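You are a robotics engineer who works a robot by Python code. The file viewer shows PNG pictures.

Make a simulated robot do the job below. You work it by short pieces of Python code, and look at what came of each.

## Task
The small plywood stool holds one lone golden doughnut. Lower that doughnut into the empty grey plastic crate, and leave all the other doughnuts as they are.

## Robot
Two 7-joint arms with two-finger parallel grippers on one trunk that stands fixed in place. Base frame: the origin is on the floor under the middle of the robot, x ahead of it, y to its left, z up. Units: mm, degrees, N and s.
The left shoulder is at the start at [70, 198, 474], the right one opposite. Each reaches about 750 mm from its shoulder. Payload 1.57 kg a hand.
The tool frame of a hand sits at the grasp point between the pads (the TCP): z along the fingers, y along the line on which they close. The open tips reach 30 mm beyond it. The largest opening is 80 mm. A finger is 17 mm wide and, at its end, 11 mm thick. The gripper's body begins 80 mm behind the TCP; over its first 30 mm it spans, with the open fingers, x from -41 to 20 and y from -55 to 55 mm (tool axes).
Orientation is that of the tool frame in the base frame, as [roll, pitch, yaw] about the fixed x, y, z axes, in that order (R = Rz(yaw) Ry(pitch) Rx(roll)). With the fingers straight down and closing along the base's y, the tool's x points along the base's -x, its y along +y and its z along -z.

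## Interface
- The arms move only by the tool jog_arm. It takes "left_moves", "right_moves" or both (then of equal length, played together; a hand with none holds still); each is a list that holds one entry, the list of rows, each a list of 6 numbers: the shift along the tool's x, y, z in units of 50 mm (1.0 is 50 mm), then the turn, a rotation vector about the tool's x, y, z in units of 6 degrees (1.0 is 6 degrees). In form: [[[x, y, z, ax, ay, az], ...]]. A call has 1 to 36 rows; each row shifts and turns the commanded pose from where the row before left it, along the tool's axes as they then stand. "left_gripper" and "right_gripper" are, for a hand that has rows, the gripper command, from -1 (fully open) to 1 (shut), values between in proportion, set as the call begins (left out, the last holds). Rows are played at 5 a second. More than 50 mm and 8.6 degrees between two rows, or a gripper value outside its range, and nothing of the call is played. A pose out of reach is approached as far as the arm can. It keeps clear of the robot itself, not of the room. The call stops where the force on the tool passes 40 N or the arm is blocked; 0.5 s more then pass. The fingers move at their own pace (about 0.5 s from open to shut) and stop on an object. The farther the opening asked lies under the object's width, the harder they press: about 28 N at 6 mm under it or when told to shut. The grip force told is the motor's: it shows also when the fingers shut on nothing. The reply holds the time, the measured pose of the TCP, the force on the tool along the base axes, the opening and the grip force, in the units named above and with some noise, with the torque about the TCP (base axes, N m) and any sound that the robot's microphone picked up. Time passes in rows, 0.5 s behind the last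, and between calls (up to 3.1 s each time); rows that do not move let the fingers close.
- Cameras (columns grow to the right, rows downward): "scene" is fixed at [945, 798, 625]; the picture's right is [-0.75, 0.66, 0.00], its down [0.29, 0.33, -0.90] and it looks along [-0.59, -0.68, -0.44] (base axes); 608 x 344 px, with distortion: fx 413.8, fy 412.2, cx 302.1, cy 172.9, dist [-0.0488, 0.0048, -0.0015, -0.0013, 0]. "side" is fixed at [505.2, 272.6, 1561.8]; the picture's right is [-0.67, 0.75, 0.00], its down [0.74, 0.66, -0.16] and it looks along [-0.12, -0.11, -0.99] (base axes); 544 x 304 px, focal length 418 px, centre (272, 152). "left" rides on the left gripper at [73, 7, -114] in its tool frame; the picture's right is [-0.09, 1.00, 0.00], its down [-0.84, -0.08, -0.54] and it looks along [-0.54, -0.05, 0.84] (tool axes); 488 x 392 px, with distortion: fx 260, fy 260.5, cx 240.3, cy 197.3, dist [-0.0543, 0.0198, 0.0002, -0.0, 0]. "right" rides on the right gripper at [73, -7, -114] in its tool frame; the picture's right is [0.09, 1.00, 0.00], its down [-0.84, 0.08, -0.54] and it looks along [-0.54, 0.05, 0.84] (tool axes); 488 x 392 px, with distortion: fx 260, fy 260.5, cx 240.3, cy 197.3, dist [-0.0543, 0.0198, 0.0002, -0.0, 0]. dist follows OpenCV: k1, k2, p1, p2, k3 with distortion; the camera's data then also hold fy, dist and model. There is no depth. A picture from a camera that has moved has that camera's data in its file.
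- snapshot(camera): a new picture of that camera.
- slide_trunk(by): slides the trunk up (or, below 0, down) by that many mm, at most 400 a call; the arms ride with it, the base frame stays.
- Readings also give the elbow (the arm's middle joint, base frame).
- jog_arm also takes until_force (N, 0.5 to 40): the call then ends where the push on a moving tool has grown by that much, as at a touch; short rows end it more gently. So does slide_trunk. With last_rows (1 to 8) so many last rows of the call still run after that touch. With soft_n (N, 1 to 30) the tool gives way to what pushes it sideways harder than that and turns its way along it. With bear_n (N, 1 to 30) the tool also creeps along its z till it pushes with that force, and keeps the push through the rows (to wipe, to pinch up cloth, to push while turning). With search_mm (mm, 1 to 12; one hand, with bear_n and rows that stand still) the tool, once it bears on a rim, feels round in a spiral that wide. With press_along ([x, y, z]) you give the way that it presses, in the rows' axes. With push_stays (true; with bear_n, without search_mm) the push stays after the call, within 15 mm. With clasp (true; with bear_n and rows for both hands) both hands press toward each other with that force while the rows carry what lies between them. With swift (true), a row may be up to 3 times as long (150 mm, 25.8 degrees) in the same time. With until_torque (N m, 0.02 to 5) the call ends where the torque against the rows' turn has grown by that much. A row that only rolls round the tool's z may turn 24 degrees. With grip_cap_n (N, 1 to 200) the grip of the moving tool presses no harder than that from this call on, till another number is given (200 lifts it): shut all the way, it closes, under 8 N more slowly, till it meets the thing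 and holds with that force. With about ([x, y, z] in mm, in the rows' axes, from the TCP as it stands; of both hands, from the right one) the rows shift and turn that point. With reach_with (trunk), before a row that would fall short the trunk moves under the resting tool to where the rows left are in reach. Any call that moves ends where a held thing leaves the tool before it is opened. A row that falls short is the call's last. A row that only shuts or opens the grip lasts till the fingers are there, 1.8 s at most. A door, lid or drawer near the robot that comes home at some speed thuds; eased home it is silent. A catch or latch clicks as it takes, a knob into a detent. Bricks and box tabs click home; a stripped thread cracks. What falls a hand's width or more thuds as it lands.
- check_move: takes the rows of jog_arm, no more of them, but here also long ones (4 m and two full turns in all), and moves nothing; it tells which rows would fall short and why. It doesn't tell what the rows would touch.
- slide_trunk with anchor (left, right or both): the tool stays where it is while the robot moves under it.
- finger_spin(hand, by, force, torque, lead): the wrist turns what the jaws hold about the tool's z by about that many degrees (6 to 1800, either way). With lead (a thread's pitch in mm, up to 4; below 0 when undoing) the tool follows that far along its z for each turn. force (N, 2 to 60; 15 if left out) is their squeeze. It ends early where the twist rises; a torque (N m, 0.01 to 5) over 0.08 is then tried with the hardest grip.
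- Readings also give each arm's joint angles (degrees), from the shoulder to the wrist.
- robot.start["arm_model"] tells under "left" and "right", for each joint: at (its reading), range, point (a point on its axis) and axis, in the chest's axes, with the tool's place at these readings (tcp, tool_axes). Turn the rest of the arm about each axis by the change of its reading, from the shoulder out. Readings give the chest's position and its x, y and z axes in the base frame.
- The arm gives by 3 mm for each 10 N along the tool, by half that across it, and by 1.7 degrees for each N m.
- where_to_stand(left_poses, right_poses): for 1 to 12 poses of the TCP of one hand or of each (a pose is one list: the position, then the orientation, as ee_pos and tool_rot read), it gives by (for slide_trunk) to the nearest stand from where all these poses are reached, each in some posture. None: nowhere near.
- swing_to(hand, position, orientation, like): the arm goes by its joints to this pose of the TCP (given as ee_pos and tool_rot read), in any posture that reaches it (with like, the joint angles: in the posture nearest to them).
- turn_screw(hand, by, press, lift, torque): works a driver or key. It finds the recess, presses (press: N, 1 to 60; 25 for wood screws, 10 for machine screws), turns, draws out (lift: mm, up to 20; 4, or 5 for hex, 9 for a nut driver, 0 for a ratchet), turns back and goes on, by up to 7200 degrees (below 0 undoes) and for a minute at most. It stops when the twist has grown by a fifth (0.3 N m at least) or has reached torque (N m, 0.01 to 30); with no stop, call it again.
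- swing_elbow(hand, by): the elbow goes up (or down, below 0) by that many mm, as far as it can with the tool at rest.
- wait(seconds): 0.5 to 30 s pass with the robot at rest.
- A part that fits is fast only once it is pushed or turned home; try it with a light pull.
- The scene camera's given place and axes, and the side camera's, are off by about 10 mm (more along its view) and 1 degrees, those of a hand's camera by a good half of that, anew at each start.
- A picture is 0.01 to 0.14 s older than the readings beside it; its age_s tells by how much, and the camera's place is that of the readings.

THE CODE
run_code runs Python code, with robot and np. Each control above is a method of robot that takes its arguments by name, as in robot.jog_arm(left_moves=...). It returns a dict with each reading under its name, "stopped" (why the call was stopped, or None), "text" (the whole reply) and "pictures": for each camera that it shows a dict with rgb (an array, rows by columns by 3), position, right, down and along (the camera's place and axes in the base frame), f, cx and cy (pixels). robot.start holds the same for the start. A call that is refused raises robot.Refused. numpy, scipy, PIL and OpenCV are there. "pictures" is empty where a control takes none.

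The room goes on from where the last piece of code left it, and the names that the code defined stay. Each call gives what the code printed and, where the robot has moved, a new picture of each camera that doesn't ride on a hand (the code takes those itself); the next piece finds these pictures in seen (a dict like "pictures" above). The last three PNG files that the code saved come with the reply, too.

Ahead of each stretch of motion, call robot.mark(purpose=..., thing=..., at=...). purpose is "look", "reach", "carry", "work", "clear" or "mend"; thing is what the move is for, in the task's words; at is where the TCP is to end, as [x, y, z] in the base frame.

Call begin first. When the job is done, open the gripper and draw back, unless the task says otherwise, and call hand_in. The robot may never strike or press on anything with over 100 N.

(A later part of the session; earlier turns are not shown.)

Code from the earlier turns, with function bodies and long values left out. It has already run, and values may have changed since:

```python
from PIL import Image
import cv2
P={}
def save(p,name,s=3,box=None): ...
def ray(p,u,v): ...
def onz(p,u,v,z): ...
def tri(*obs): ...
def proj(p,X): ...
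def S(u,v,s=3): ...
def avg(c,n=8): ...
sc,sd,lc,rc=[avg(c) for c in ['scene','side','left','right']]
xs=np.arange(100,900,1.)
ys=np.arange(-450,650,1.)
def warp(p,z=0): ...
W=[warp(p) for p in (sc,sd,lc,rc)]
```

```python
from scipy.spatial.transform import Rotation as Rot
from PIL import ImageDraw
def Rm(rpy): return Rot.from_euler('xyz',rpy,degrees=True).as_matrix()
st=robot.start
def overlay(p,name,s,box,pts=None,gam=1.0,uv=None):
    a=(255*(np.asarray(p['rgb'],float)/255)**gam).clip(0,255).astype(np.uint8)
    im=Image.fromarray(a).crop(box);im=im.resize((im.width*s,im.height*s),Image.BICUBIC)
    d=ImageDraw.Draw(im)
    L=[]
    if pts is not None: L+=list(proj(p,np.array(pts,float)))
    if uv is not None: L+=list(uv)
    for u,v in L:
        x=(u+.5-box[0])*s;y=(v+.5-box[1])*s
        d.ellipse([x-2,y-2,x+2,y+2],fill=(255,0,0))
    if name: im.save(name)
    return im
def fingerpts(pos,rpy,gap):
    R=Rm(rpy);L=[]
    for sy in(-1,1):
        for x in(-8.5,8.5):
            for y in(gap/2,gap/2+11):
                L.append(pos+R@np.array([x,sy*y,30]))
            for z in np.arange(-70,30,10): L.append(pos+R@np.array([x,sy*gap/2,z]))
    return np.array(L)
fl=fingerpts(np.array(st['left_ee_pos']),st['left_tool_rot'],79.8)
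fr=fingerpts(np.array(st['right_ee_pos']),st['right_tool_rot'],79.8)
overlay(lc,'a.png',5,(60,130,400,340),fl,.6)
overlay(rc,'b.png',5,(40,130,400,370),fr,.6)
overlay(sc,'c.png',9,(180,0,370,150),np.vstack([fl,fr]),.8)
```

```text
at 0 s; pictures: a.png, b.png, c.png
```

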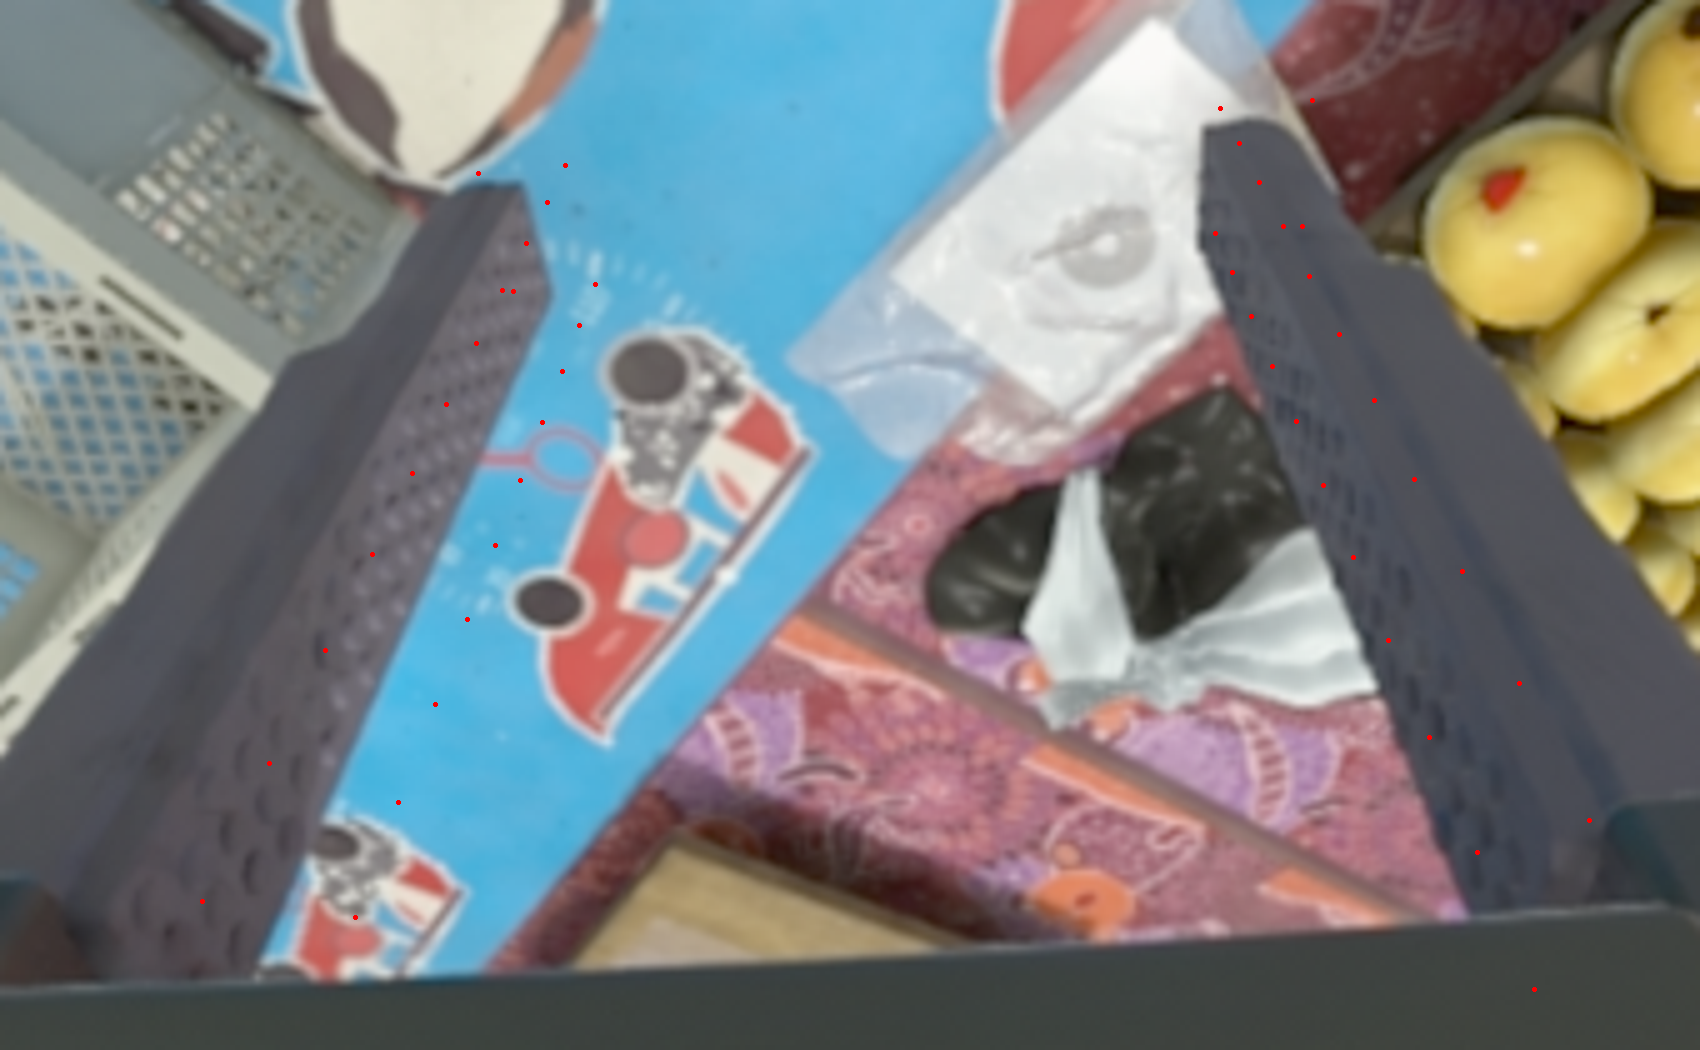

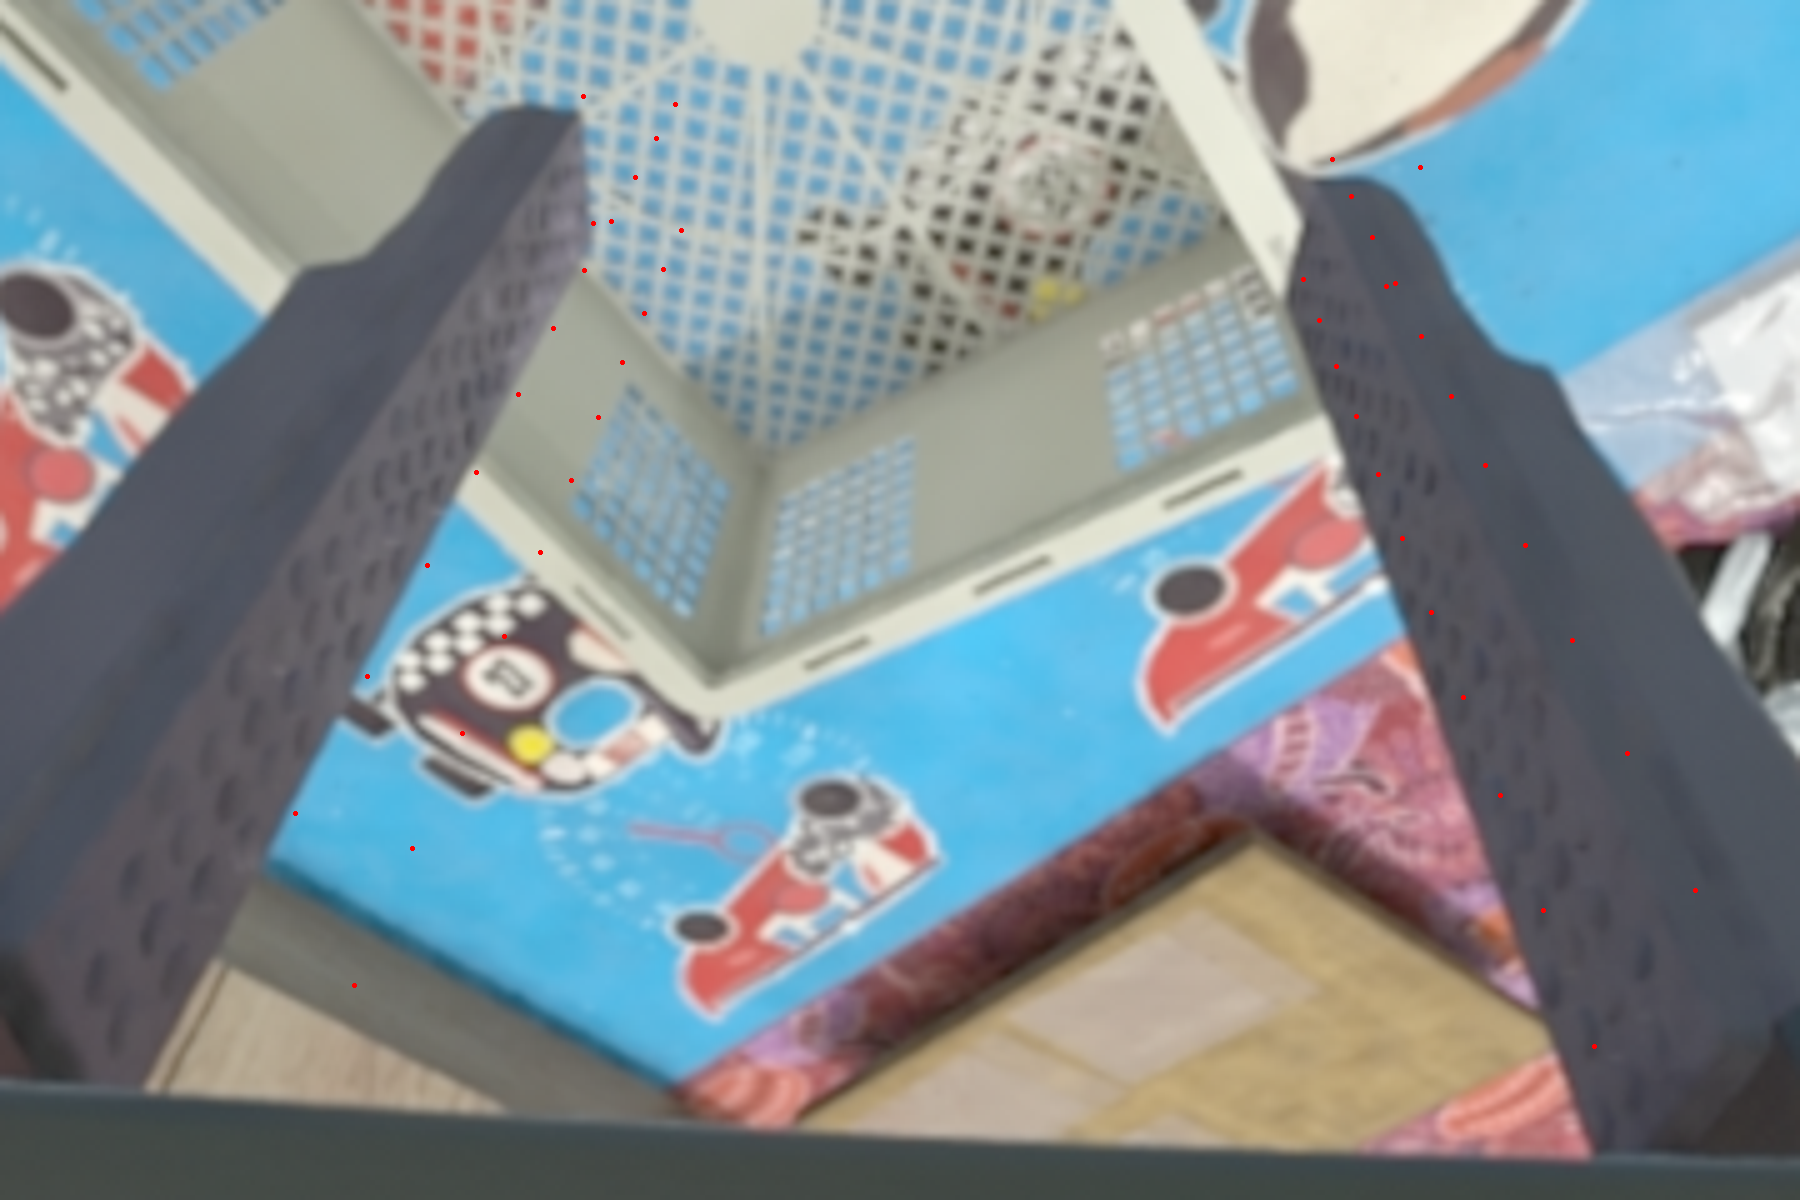

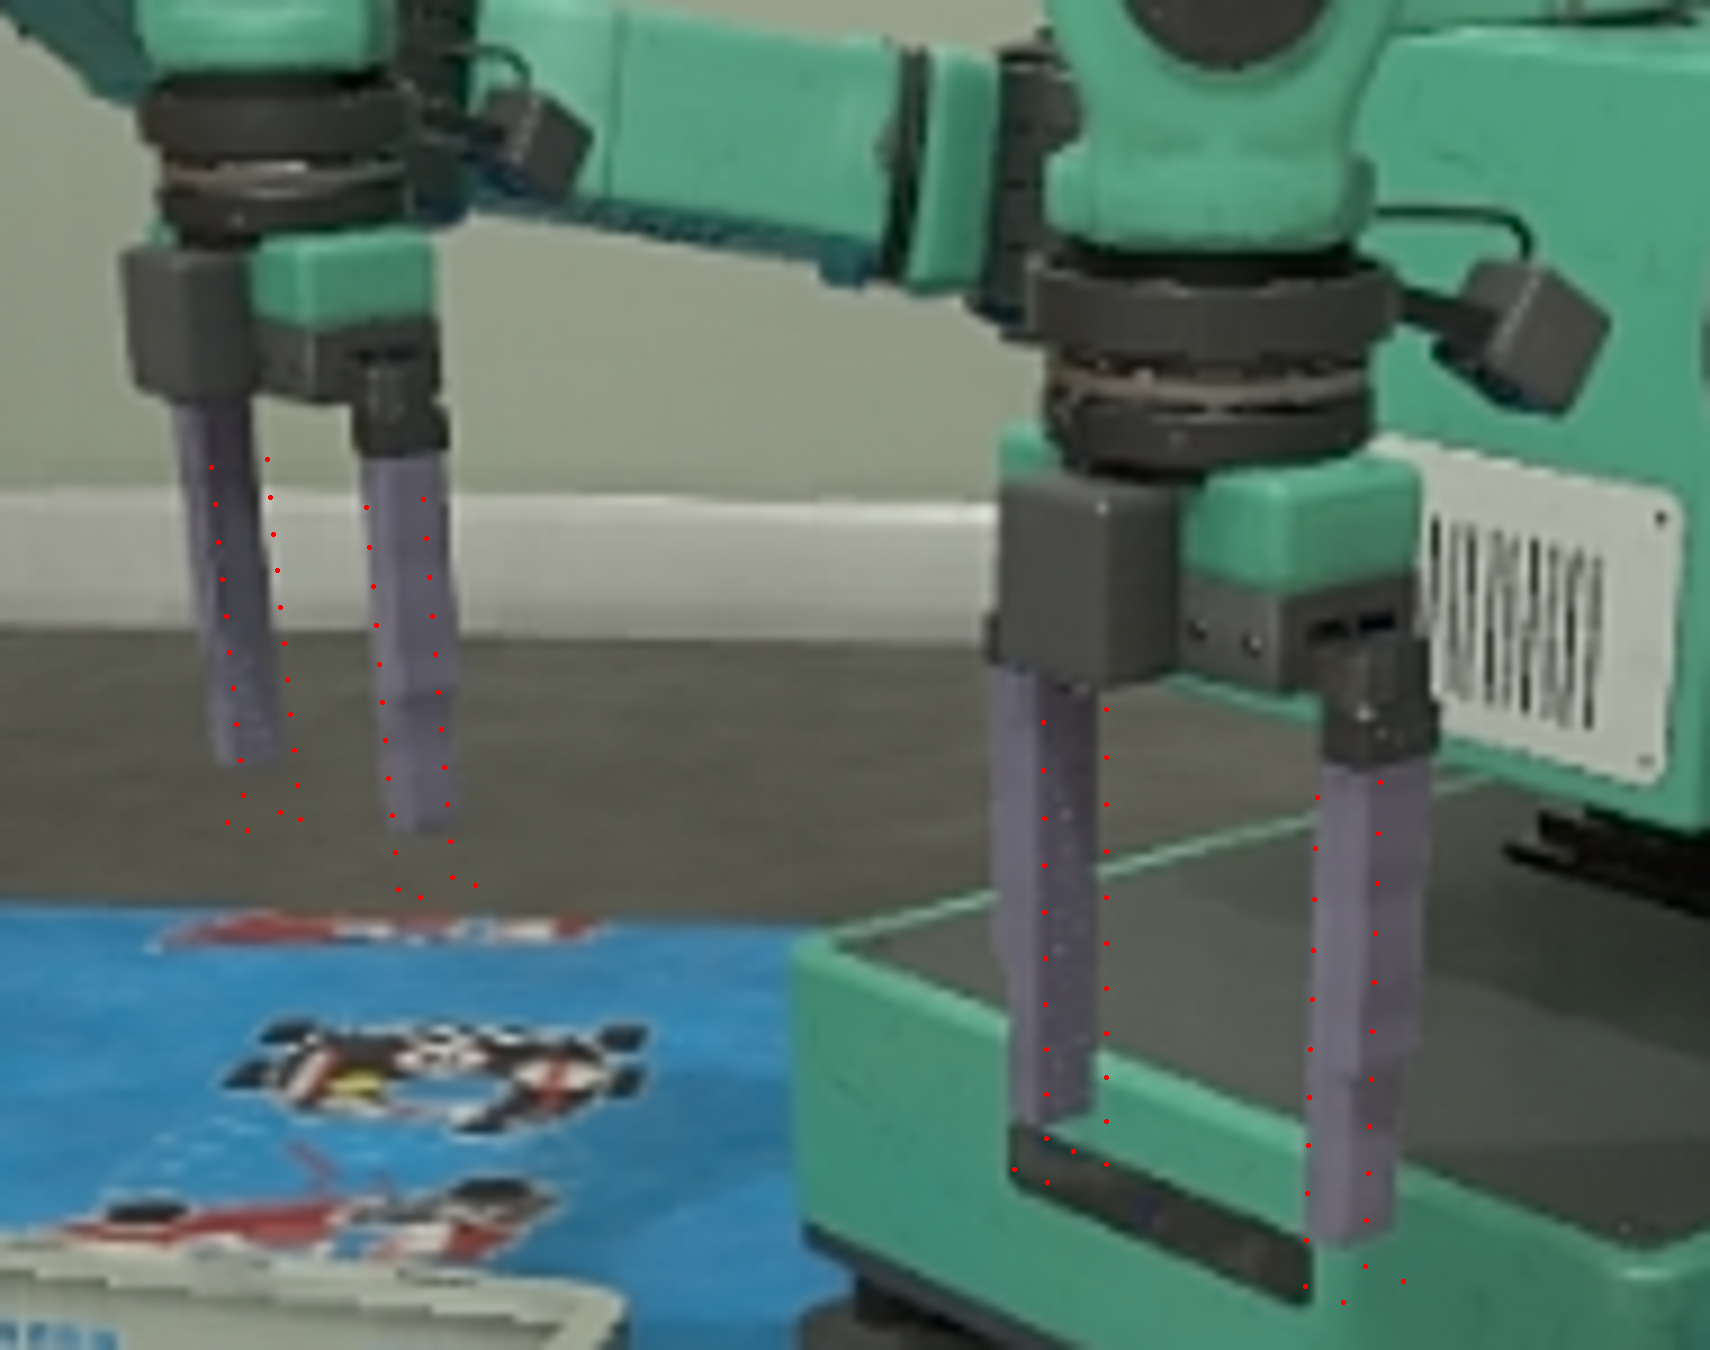

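```python
from scipy.optimize import least_squares
cams=[sc,sd,lc,rc]
feat=[ {0:(742,400),1:(761,385),2:(753,413),3:(756,411)},
 {0:(478,721),1:(506,700),2:(491,735),3:(493,732)},
 {0:(558,582),1:(585,566),2:(569,597)},
 {0:(372,182),1:(406,180)},
 {0:(495,285),1:(525,279),2:(513,303),3:(513,299)},
 {0:(560,340),1:(586,328),2:(575,355),3:(578,352)},
 {0:(535,445),1:(562,430),2:(549,459),3:(551,457)},
 {0:(508,628),1:(537,610),2:(521,644)},
 {0:(143,728),1:(191,707)},
 {0:(543,683),1:(569,663),2:(554,698),3:(556,698)},
]
def w2X(c,r): return np.array([xs[0]+r,ys[0]+c,0.])
G=[cv2.GaussianBlur(w,(0,0),1.5).astype(np.float32) for w in W]
obs=[]
for f in feat:
    c,r=f[1];h=24
    T=G[1][r-h:r+h+1,c-h:c+h+1];o={1:proj(sd,w2X(c,r))[0]}
    for k in f:
        if k==1: continue
        c2,r2=f[k];m=8
        M=cv2.matchTemplate(G[k][r2-h-m:r2+h+m+1,c2-h-m:c2+h+m+1],T,cv2.TM_CCOEFF_NORMED)
        M2=cv2.resize(M,None,fx=5,fy=5,interpolation=cv2.INTER_CUBIC)
        _,v,_,(x,y)=cv2.minMaxLoc(M2);x=(x+.5)/5-.5-m;y=(y+.5)/5-.5-m
        print(k,round(v,2),round(x,1),round(y,1),end=' | ')
        if v>.85:o[k]=proj(cams[k],w2X(c2+x,r2+y))[0]
    print();obs.append(o)
obs+= [{0:S(1702,889),1:S(1317,614)},{0:S(1447,571),1:S(1239,252)},{0:S(1570,734),1:S(1278,468)},{0:S(386,368),1:S(211,268)},{0:S(221,506),1:S(211,268)}][:3]
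obs+= [{0:S(954,689),2:S(312,7,2),3:S(790,24,2)},{1:S(239,630),3:(40+S(531,745,5)[0],130+S(531,745,5)[1])},{1:S(195,780),3:(40+S(702,927,5)[0],130+S(702,927,5)[1])}]
free=[{0:S(1387,745),1:S(1132,604)},{0:S(988,731),2:S(531,158,2)},{0:S(991,593),1:S(885,452)},
      {0:(320+S(380,395,8)[0],180+S(380,395,8)[1]),1:(317+S(95,635,24)[0],162+S(95,635,24)[1])},
      {0:(320+S(778,408,8)[0],180+S(778,408,8)[1]),1:(317+S(850,587,24)[0],162+S(850,587,24)[1])}]
def B(u,v,box,s): return np.array([box[0]+(u+.5)/s-.5,box[1]+(v+.5)/s-.5])
pl,Rl=np.array(st['left_ee_pos']),Rm(st['left_tool_rot']);pr,Rr=np.array(st['right_ee_pos']),Rm(st['right_tool_rot'])
g=39.9
known=[(2,pl+Rl@[8,-g,30],B(523,182,(60,130),5)),(2,pl+Rl@[-8,-g,30],B(553,295,(60,130),5)),(2,pl+Rl@[8,g,30],B(1202,126,(60,130),5)),(2,pl+Rl@[-8,g,30],B(1198,245,(60,130),5)),
(3,pr+Rr@[8,-g,30],B(581,111,(40,130),5)),(3,pr+Rr@[-8,-g,30],B(592,238,(40,130),5)),(3,pr+Rr@[8,g,30],B(1313,176,(40,130),5)),(3,pr+Rr@[-8,g,30],B(1288,296,(40,130),5)),
(0,pl+Rl@[-8,-g,30],B(1042,1126,(180,0),9)),(0,pl+Rl@[-8,g,30],B(1305,1233,(180,0),9)),(0,pr+Rr@[-8,-g,30],B(232,768,(180,0),9)),(0,pr+Rr@[-8,g+10,30],B(408,834,(180,0),9))]
def corr(p,d):
    R=np.array([p['right'],p['down'],p['along']],float).T
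    q=dict(p);q['position']=p['position']+R@d[:3]
    R2=R@Rot.from_rotvec(np.radians(d[3:6])).as_matrix()
    q['right'],q['down'],q['along']=R2.T
    return q
def res(x):
    C=[corr(cams[k],x[6*k:6*k+6]) for k in range(4)];r=[]
    for k in range(4):
        s=np.array([7,7,12,.7,.7,.7]) if k<2 else np.array([4,4,6,.4,.4,.4])
        r+=list(x[6*k:6*k+6]/s)
    zf,zs=x[24:26];r.append((zf-2)/2);i=26
    for L,z in((obs,zf),(free,zs)):
        for o in L:
            X=np.array([x[i],x[i+1],z]);i+=2
            for k in o: r+=list((proj(C[k],X)[0]-o[k])/.5)
    for k,X,uv in known: r+=list((proj(C[k],X)[0]-uv)/(.7 if k==0 else 1.2))
    return np.array(r)
x0=[0]*24+[2,105]
for o in obs: k=list(o)[0];x0+=list(onz(cams[k],*o[k],0)[:2])
for o in free: k=list(o)[0];x0+=list(onz(cams[k],*o[k],105)[:2])
sol=least_squares(res,np.array(x0,float),loss='soft_l1')
np.set_printoptions(suppress=True,precision=2,linewidth=150)
D=sol.x[:24].reshape(4,6);print(D,sol.x[24:26]);print(sol.fun.round(1));print(sol.x[-10:].reshape(-1,2))
csc,csd,clc,crc=[corr(cams[k],D[k]) for k in range(4)]
print('donut',tri((csc,*B(510,410,(367,196),20)),(csd,*B(484,390,(317,162),24))))
print('crate FL',tri((csc,*S(260,580)),(csd,*S(387,571))))
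print('crate FR',tri((csc,*S(598,627)),(csd,*S(637,592))))
print('crate BR',tri((csc,*S(747,430)),(csd,*S(667,268))))
print('crate BL',tri((csc,*S(492,408)),(csd,*S(432,258))))
print('crate centre',tri((crc,*S(383,263,2)),(csd,*S(555,438))))
print('base corner',tri((csc,*S(1090,425)),(csd,*S(950,400))))
```

```text
0 0.96 -0.6 -1.0 | 2 0.98 -1.4 0.4 | 3 0.98 -1.4 -1.2 | 
0 0.96 0.0 -0.4 | 2 0.98 -1.0 0.6 | 3 0.97 -1.4 0.6 | 
0 0.98 1.8 1.4 | 2 0.99 3.4 0.4 | 
0 0.96 -0.6 3.6 | 
0 0.99 0.8 2.4 | 2 0.99 1.4 1.8 | 3 0.99 2.0 0.4 | 
0 0.99 0.4 -0.6 | 2 0.99 0.6 0.2 | 3 0.99 -0.6 -1.4 | 
0 0.99 0.8 -2.4 | 2 0.99 1.8 -1.4 | 3 0.99 0.6 -2.4 | 
0 0.97 2.6 0.6 | 2 0.98 2.0 -1.4 | 
0 0.95 2.6 -0.2 | 
0 0.98 1.4 -0.2 | 2 0.98 1.2 -0.6 | 3 0.77 -2.4 -1.6 | 
[[-1.81 -1.22  7.77 -0.87  0.21 -0.29]
 [ 2.63  2.31  7.8  -0.46 -0.8   0.25]
 [ 3.61 -0.37  5.24  0.71  0.01 -0.14]
 [ 4.35 -3.1  15.48  0.02  0.65 -0.09]] [ 0.71 99.77]
[-0.3 -0.2  0.6 -1.2  0.3 -0.4  0.4  0.3  0.6 -0.7 -1.1  0.4  0.9 -0.1  0.9  1.8  0.  -0.3  1.1 -0.8  2.6  0.   1.6 -0.2 -0.6  0.1 -0.2 -0.6  0.2
  0.1 -0.1  0.1 -0.1 -0.1  0.   0.   0.1  0.2 -0.1 -0.1 -0.1 -0.1 -0.   0.1  0.1 -0.1  0.  -0.3  0.1  0.3 -0.  -0.  -0.5 -0.1  0.2 -0.2  0.4  0.4
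 -0.2 -0.  -0.1 -0.2 -0.  -0.   0.1  0.1 -0.1  0.2 -0.2 -0.5  0.2 -0.3  0.3  0.5 -0.4 -0.1  0.1  0.1 -0.2  0.1  0.1 -0.5  0.2  0.3  0.1  0.   0.1
 -0.1 -0.2  0.1 -0.1  0.7 -0.9 -3.1  0.5 -0.4 -0.   0.5  0.1  0.4 -0.3 -0.6  0.1 -1.4  1.8  0.3 -2.  -0.3  0.3  0.3 -0.1 -0.1  0.4  0.2  0.2 -0.2
  0.  -0.6  0.2  1.5 -0.   0.9 -0.2 -0.2  0.4  0.3 -0.8 -0.4  0.5 -0.3  0.3  0.4 -0.3 -0.3  0.5  0.4 -0.4  0.4 -0.1  0.5  0.3 -0.3 -0.3 -0.3  0.1
  0.4 -0.1  0.2  0.5 -0.1 -0.4 -1.   0.1  0.4  0.1  0.1  0.   0.6 -0.4  0.1 -0.1]
[[235.21 495.8 ]
 [430.4  301.84]
 [292.79 165.17]
 [331.17 319.35]
 [253.36 396.32]]
donut (array([270. , 338. , 117.3]), [np.float64(0.7), np.float64(0.7)])
crate FL (array([ 770.9, -161.4,  146.8]), [np.float64(1.4), np.float64(1.4)])
crate FR (array([601.3,  65.2, 142.9]), [np.float64(1.3), np.float64(1.3)])
crate BR (array([ 304.5, -166.8,  144.1]), [np.float64(2.0), np.float64(2.0)])
crate BL (array([ 476.7, -379.4,  148. ]), [np.float64(0.1), np.float64(0.1)])
crate centre (array([ 539.4, -164.2,    7.4]), [np.float64(0.3), np.float64(0.3)])
base corner (array([221.6, 193.3, 240.6]), [np.float64(3.6), np.float64(3.6)])
at 0 s; pictures: none, as the robot has not moved
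```

```python
from scipy.ndimage import map_coordinates as mc
def outline(p,c,rmin,rmax,n=72,ch=lambda a:(a[...,0]+a[...,1])/2):
    I=ch(np.asarray(p['rgb'],float));out=[]
    for a in np.linspace(0,2*np.pi,n,endpoint=False):
        rr=np.arange(rmin,rmax,.05);v=mc(I,[c[1]+rr*np.sin(a),c[0]+rr*np.cos(a)],order=3)
        i=np.argmin(np.gradient(v));out.append((c[0]+rr[i]*np.cos(a),c[1]+rr[i]*np.sin(a)))
    return np.array(out)
o1=outline(csd,B(484,390,(317,162),24),9,15);o0=outline(csc,B(510,410,(367,196),20),9,22)
overlay(sd,'b.png',24,(317,162,357,196),uv=o1);overlay(sc,'a.png',20,(367,196,417,236),uv=o0,gam=.6)
idx=[i for i in range(72) if i*5<=200 or i*5>=325]
Q=np.array([onz(csd,*o1[i],118)[:2] for i in idx])
s=least_squares(lambda x:np.linalg.norm(Q-x[:2],axis=1)-x[2],[270,338,41]);print(s.x,s.fun.round(1))
for pos,rpy in [([270,338,135],[180,0,180]),([500,-120,45],[180,0,180]),([470,-110,45],[180,0,180]),([539,-164,45],[180,0,180])]:
    print(pos,robot.where_to_stand(left_poses=[pos+rpy])['text'],'|',robot.where_to_stand(right_poses=[pos+rpy])['text'])
```

```text
[270.49 336.95  40.68] [ 0.3  0.4  0.8  1.5  1.1  0.7  0.8  0.6  0.3  0.1  0.2 -0.1 -0.4 -0.2 -0.7 -0.8 -0.1 -0.2 -0.1  0.3 -0.  -1.4 -0.3 -0.1 -0.5  0.2  0.  -0.2 -0.2
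 -0.3 -0.4 -0.6 -0.  -0.5  0.8  1.   0.9  1.2  0.9 -0.2 -0.4 -1.9 -1.7 -1.4 -0.7  0.1  0.7  0.5]
[270, 338, 135] by: 0.0 | by: None
[500, -120, 45] by: None | by: 0.0
[470, -110, 45] by: None | by: 0.0
[539, -164, 45] by: None | by: 0.0
at 0 s; pictures: scene, side, b.png, a.png
```

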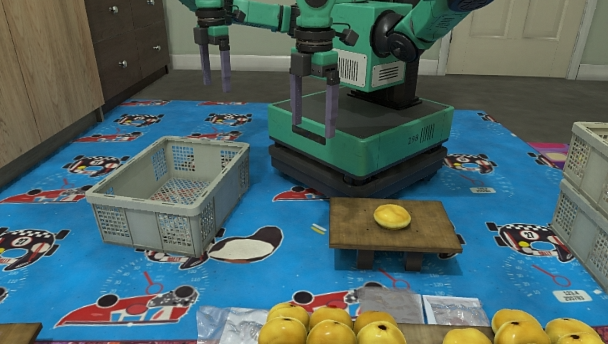

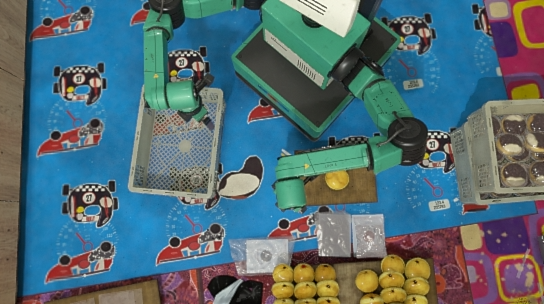

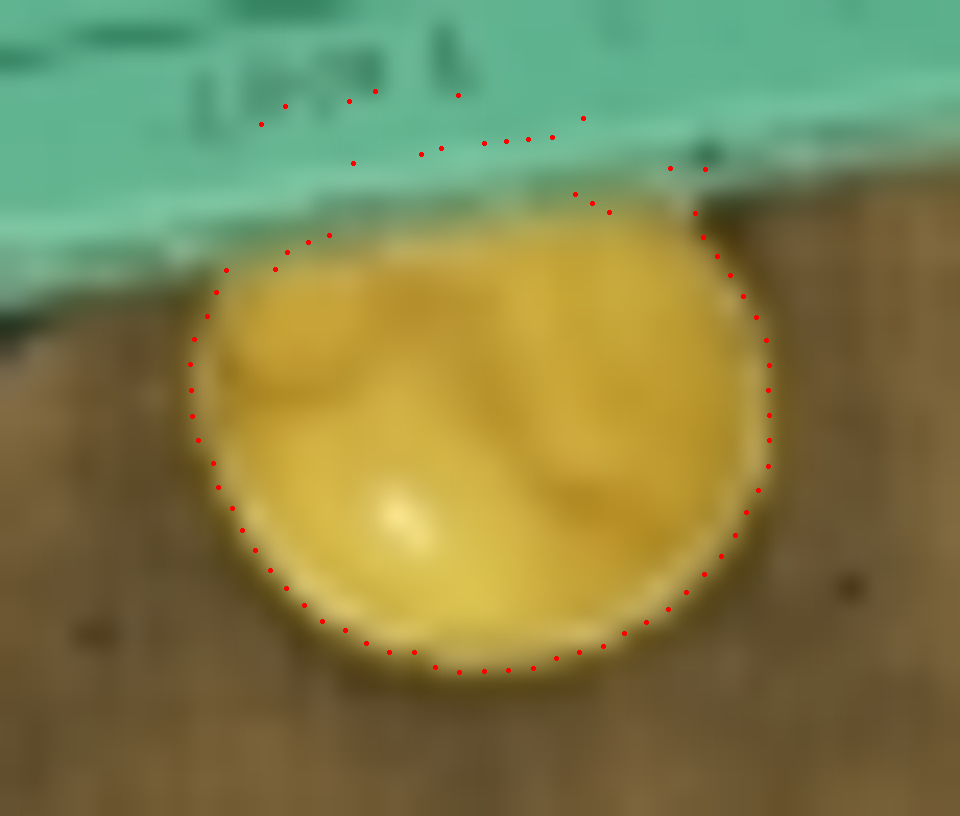

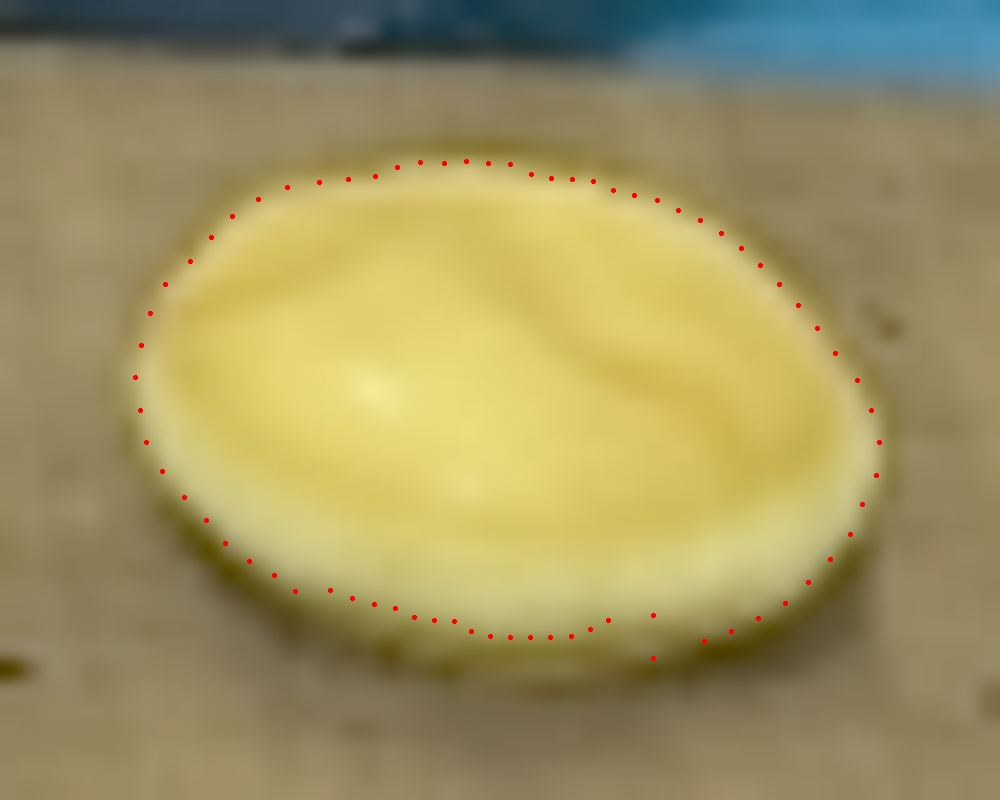

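```python
from scipy.spatial.transform import Slerp
def Rtool(xang,tilt=0,roll=0):
    # xang: azimuth of tool +x (camera side); tilt>0: fingers lean toward tool +x
    a=np.radians(xang);x=np.array([np.cos(a),np.sin(a),0]);z=np.array([0,0,-1.]);y=np.cross(z,x)
    return np.array([x,y,z]).T@Rot.from_euler('y',tilt,degrees=True).as_matrix()@Rot.from_euler('x',roll,degrees=True).as_matrix()
def rpy(R): return list(Rot.from_matrix(R).as_euler('xyz',degrees=True))
def torows(p0,R0,poses):
    rows=[]
    for p,R in poses:
        p=np.array(p,float)
        rows.append([float(v) for v in list(R0.T@(p-p0)/50)+list(np.degrees(Rot.from_matrix(R0.T@R).as_rotvec())/6)]);p0,R0=p,R
    return rows
for xa,t in[(270,15),(270,20),(90,-15),(90,-20)]:
    Rg=Rtool(xa,t);Rp=Rtool(xa+50,t)
    poses=[([270,355,200],Rg),([270,338,140],Rg),([290,338,250],Rg),([450,150,260],Rtool(xa+25,t)),([500,-140,250],Rp),([500,-140,45],Rp)]
    r=robot.check_move(left_moves=[torows(pl,Rl,poses)],right_moves=[torows(pr,Rr,[([380,-400,400],Rr)]*6)])
    print(xa,t,r['text'],list(r.keys()))
```

```text
270 15 left hand would fall short: row 5, 6 (row 5: joint 6, 7 at its end (1 is at the shoulder); short by 234.0 mm and 20.0 degrees; another posture of the arm reaches the last pose; with reach_with the robot looks for a place from which the rows are in reach)
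right hand would fall short: row 1, 2, 3, 4, 5, 6 (row 1: joint 6, 7 at its end (1 is at the shoulder); short by 20.0 mm and 0.0 degrees; another posture of the arm reaches the last pose; with reach_with the robot looks for a place from which the rows are in reach) ['stopped', 'text', 'left hand would fall short', 'right hand would fall short', 'pictures']
270 20 left hand would fall short: row 5, 6 (row 5: the arm would meet the robot's body; short by 202.0 mm and 18.0 degrees; another posture of the arm reaches the last pose; with reach_with the robot looks for a place from which the rows are in reach)
right hand would fall short: row 1, 2, 3, 4, 5, 6 (row 1: joint 6, 7 at its end (1 is at the shoulder); short by 20.0 mm and 0.0 degrees; another posture of the arm reaches the last pose; with reach_with the robot looks for a place from which the rows are in reach) ['stopped', 'text', 'left hand would fall short', 'right hand would fall short', 'pictures']
90 -15 left hand would fall short: row 6 (row 6: the arm would meet the robot's body; short by 8.0 mm and 0.0 degrees; another posture of the arm reaches the last pose; with reach_with the robot looks for a place from which the rows are in reach)
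right hand would fall short: row 1, 2, 3, 4, 5, 6 (row 1: joint 6, 7 at its end (1 is at the shoulder); short by 20.0 mm and 0.0 degrees; another posture of the arm reaches the last pose; with reach_with the robot looks for a place from which the rows are in reach) ['stopped', 'text', 'left hand would fall short', 'right hand would fall short', 'pictures']
90 -20 right hand would fall short: row 1, 2, 3, 4, 5, 6 (row 1: joint 6, 7 at its end (1 is at the shoulder); short by 20.0 mm and 0.0 degrees; another posture of the arm reaches the last pose; with reach_with the robot looks for a place from which the rows are in reach) ['stopped', 'text', 'right hand would fall short', 'pictures']
at 0 s; pictures: scene, side
```

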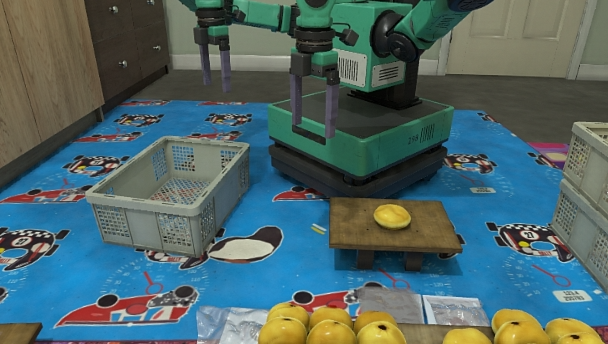

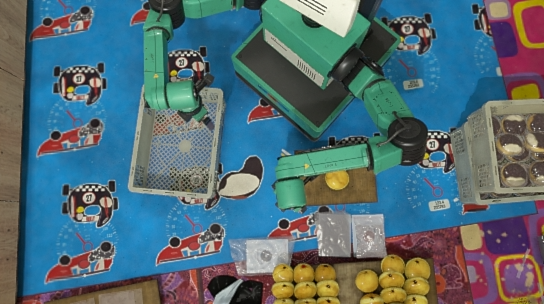

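```python
cur={'left':(pl,Rl),'right':(pr,Rr)}
def upd(r):
    global last;last=r
    for h in('left','right'):
        if h+'_ee_pos' in r: cur[h]=(np.array(r[h+'_ee_pos'],float),Rm(r[h+'_tool_rot']))
    print(r['text'])
def ease(n):
    t=np.arange(1,n+1)/n;return .5*(t*t*(3-2*t))+.5*(t-np.sin(2*np.pi*t)/(2*np.pi)*.4)
def line(h,p,R,n):
    p0,R0=cur[h];sl=Slerp([0,1],Rot.from_matrix([R0,R]))
    return torows(p0,R0,[(p0+(np.array(p)-p0)*s,sl(min(s,1)).as_matrix()) for s in ease(n)])
tgt=[294,304,245]
rows=line('left',tgt,Rtool(115),12)
print(robot.check_move(left_moves=[rows])['text'])
robot.mark(purpose='reach',thing='lone golden doughnut on the stool',at=tgt)
upd(robot.jog_arm(left_moves=[rows],left_gripper=-1))
L1=avg('left');T1=cur['left'];save(L1,'c.png',3)
```

```text
left hand would fall short: row 10, 11, 12 (row 10: joint 2, 4 at its end (1 is at the shoulder); short by 9.0 mm and 3.0 degrees; another posture of the arm reaches the last pose; with reach_with the robot looks for a place from which the rows are in reach)
time: 3.5
left_ee_pos: [316.5, 300.4, 263.4]
left_tool_rot: [-179.8, 0.1, 123.5]
left_ft_force: [0.8, 0.2, 0.2]
left_moment: [0.0, 0.02, -0.03]
left_finger_gap: 79.7
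left_finger_force: 0.0
left_joint angles: [-2.1, 146.7, -10.9, 144.0, 125.5, -40.7, -23.9]
left_elbow: [107.2, 336.7, 679.4]
left hand out of reach, approached as far as the arm can: row 10 (row 10: joint 2, 4 at its end (1 is at the shoulder); short by 9.0 mm and 3.0 degrees)
right_ee_pos: [440.6, -91.2, 382.9]
right_tool_rot: [-179.8, -0.2, 180.0]
right_ft_force: [0.3, 0.2, -0.4]
right_moment: [-0.02, -0.01, -0.01]
right_finger_gap: 79.8
right_finger_force: 0.0
right_joint angles: [99.7, 35.4, -81.0, 83.8, -83.5, 105.3, -130.1]
right_elbow: [284.0, -318.8, 516.5]
left joints allow a turn about the tool's z of: [150.0, -190.0]
trunk travel left (down, up): [-48.0, 892.0]
chest position: [1.2, -0.3, 474.9]
chest axes: [[1.0, 0.0, -0.0022], [0.0, 1.0, -0.0004], [0.0022, 0.0004, 1.0]]
at 4 s; pictures: scene, side, c.png
```

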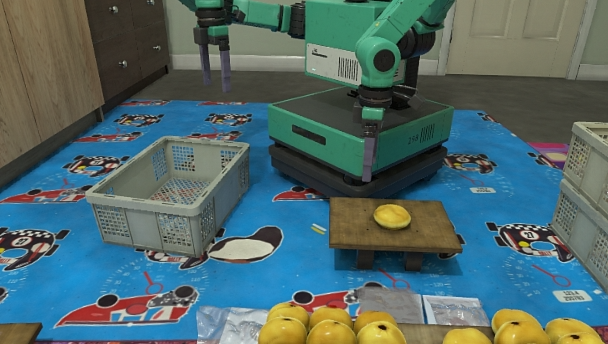

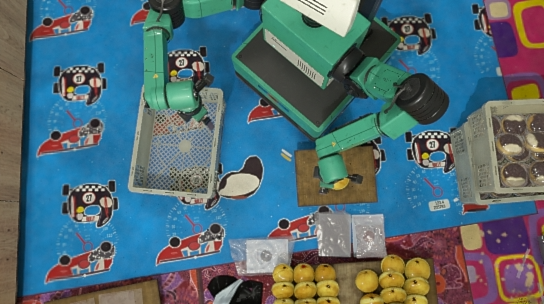

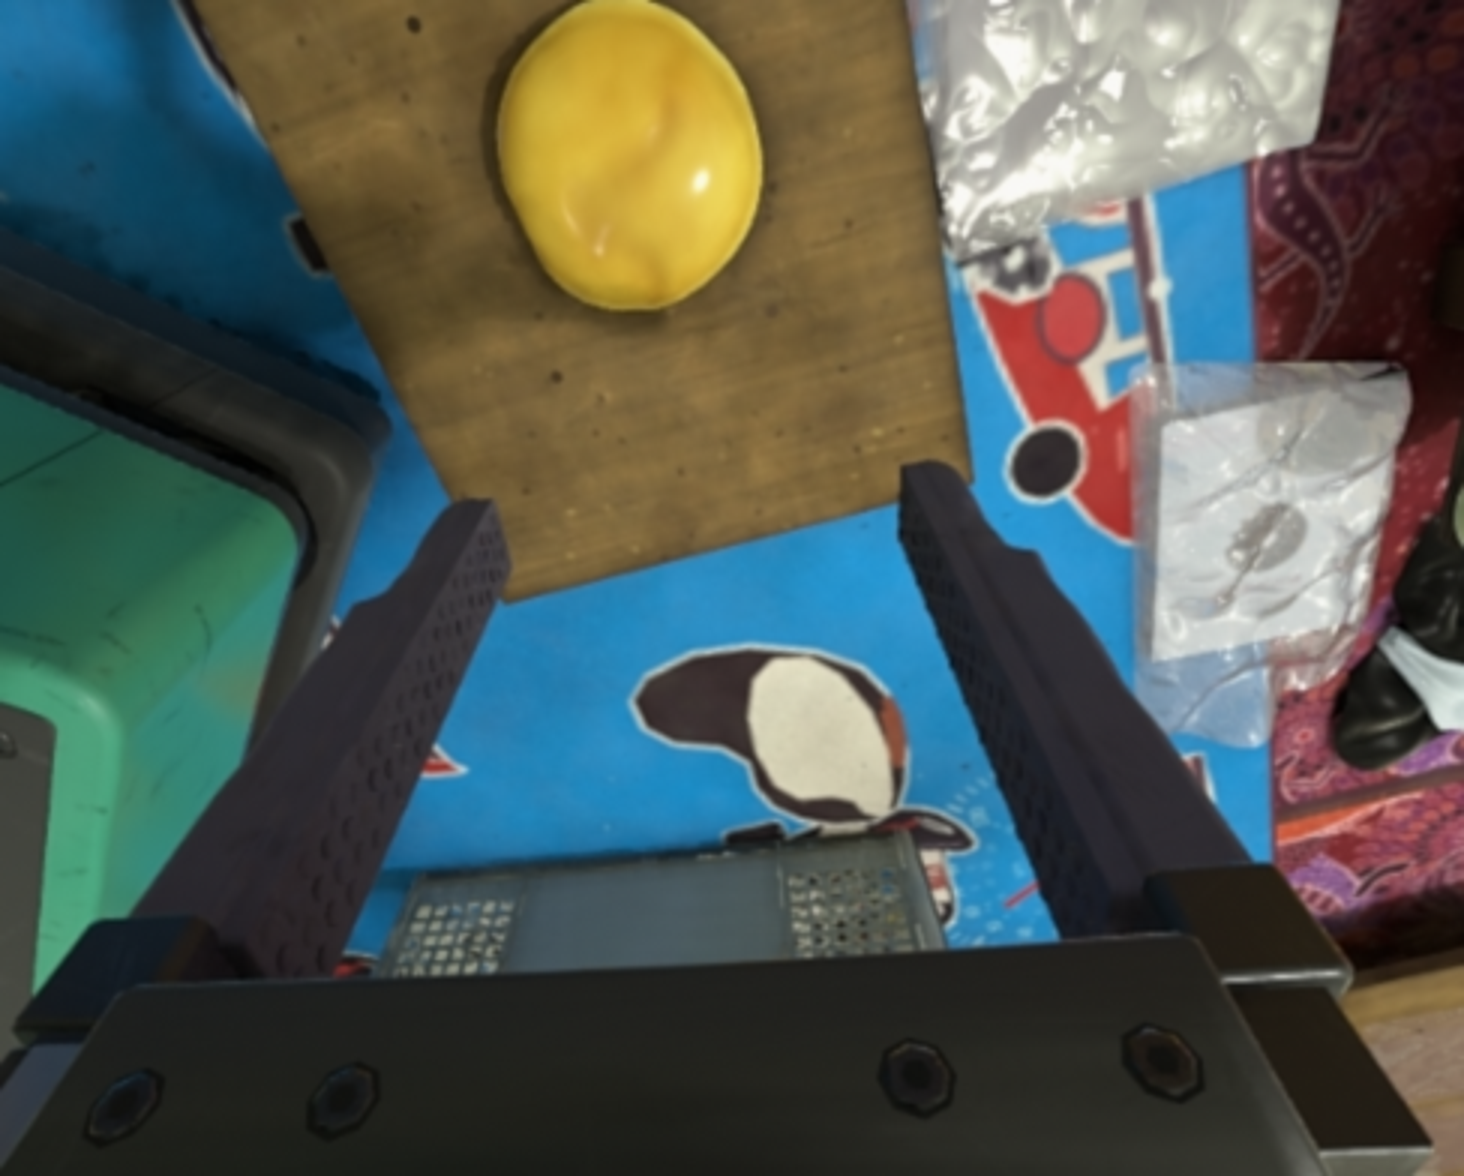

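```python
cL1=corr(L1,D[2])
print('wheel1',onz(cL1,*S(1047,461),1),sol.x[26:28])
print('stool FL',onz(cL1,*S(974,484),100),'BL',onz(cL1,*S(504,602),100))
oL=outline(cL1,S(630,155),36,58,n=120)
oL=oL[oL[:,1]>0.5]
overlay(L1,'a.png',9,(150,0,270,115),uv=oL)
for z in(114,118,122):
    Q=np.array([onz(cL1,*q,z)[:2] for q in oL])
    print(z,[(a,round(float(np.ptp(Q@[np.cos(np.radians(a)),np.sin(np.radians(a))])),1)) for a in range(-60,121,10)])
Q=np.array([onz(cL1,*q,118)[:2] for q in oL])
print(cv2.fitEllipse(Q.astype(np.float32)))
def top(p,z,c,half=60,s=8):
    t=np.arange(-half,half,1/s);X,Y=np.meshgrid(c[0]+t,c[1]-t)
    uv=proj(p,np.stack([X.ravel(),Y.ravel(),np.full(X.size,float(z))],1)).reshape(X.shape+(2,)).astype(np.float32)
    return cv2.remap(p['rgb'].astype(np.float32),uv[...,0],uv[...,1],cv2.INTER_CUBIC).clip(0,255).astype(np.uint8)
Image.fromarray(top(cL1,118,(270,338))).save('b.png')
```

```text
wheel1 [502.52 307.86   1.  ] [508.02 304.9 ]
stool FL [426.15 302.13 100.  ] BL [287.32 165.94 100.  ]
114 [(-60, 77.1), (-50, 79.8), (-40, 80.5), (-30, 79.9), (-20, 79.1), (-10, 79.2), (0, 78.9), (10, 78.8), (20, 78.3), (30, 77.4), (40, 76.6), (50, 75.7), (60, 78.1), (70, 79.4), (80, 80.6), (90, 81.2), (100, 80.0), (110, 77.4), (120, 77.1)]
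118 [(-60, 75.9), (-50, 78.6), (-40, 79.3), (-30, 78.6), (-20, 77.9), (-10, 78.0), (0, 77.7), (10, 77.5), (20, 77.1), (30, 76.2), (40, 75.4), (50, 74.5), (60, 76.8), (70, 78.2), (80, 79.3), (90, 80.0), (100, 78.7), (110, 76.2), (120, 75.9)]
122 [(-60, 74.7), (-50, 77.3), (-40, 78.0), (-30, 77.4), (-20, 76.7), (-10, 76.7), (0, 76.5), (10, 76.3), (20, 75.9), (30, 75.0), (40, 74.2), (50, 73.4), (60, 75.6), (70, 77.0), (80, 78.1), (90, 78.7), (100, 77.5), (110, 75.0), (120, 74.7)]
((267.0299377441406, 338.71734619140625), (75.59346008300781, 80.94476318359375), 31.911684036254883)
at 4 s; pictures: a.png, b.png
```

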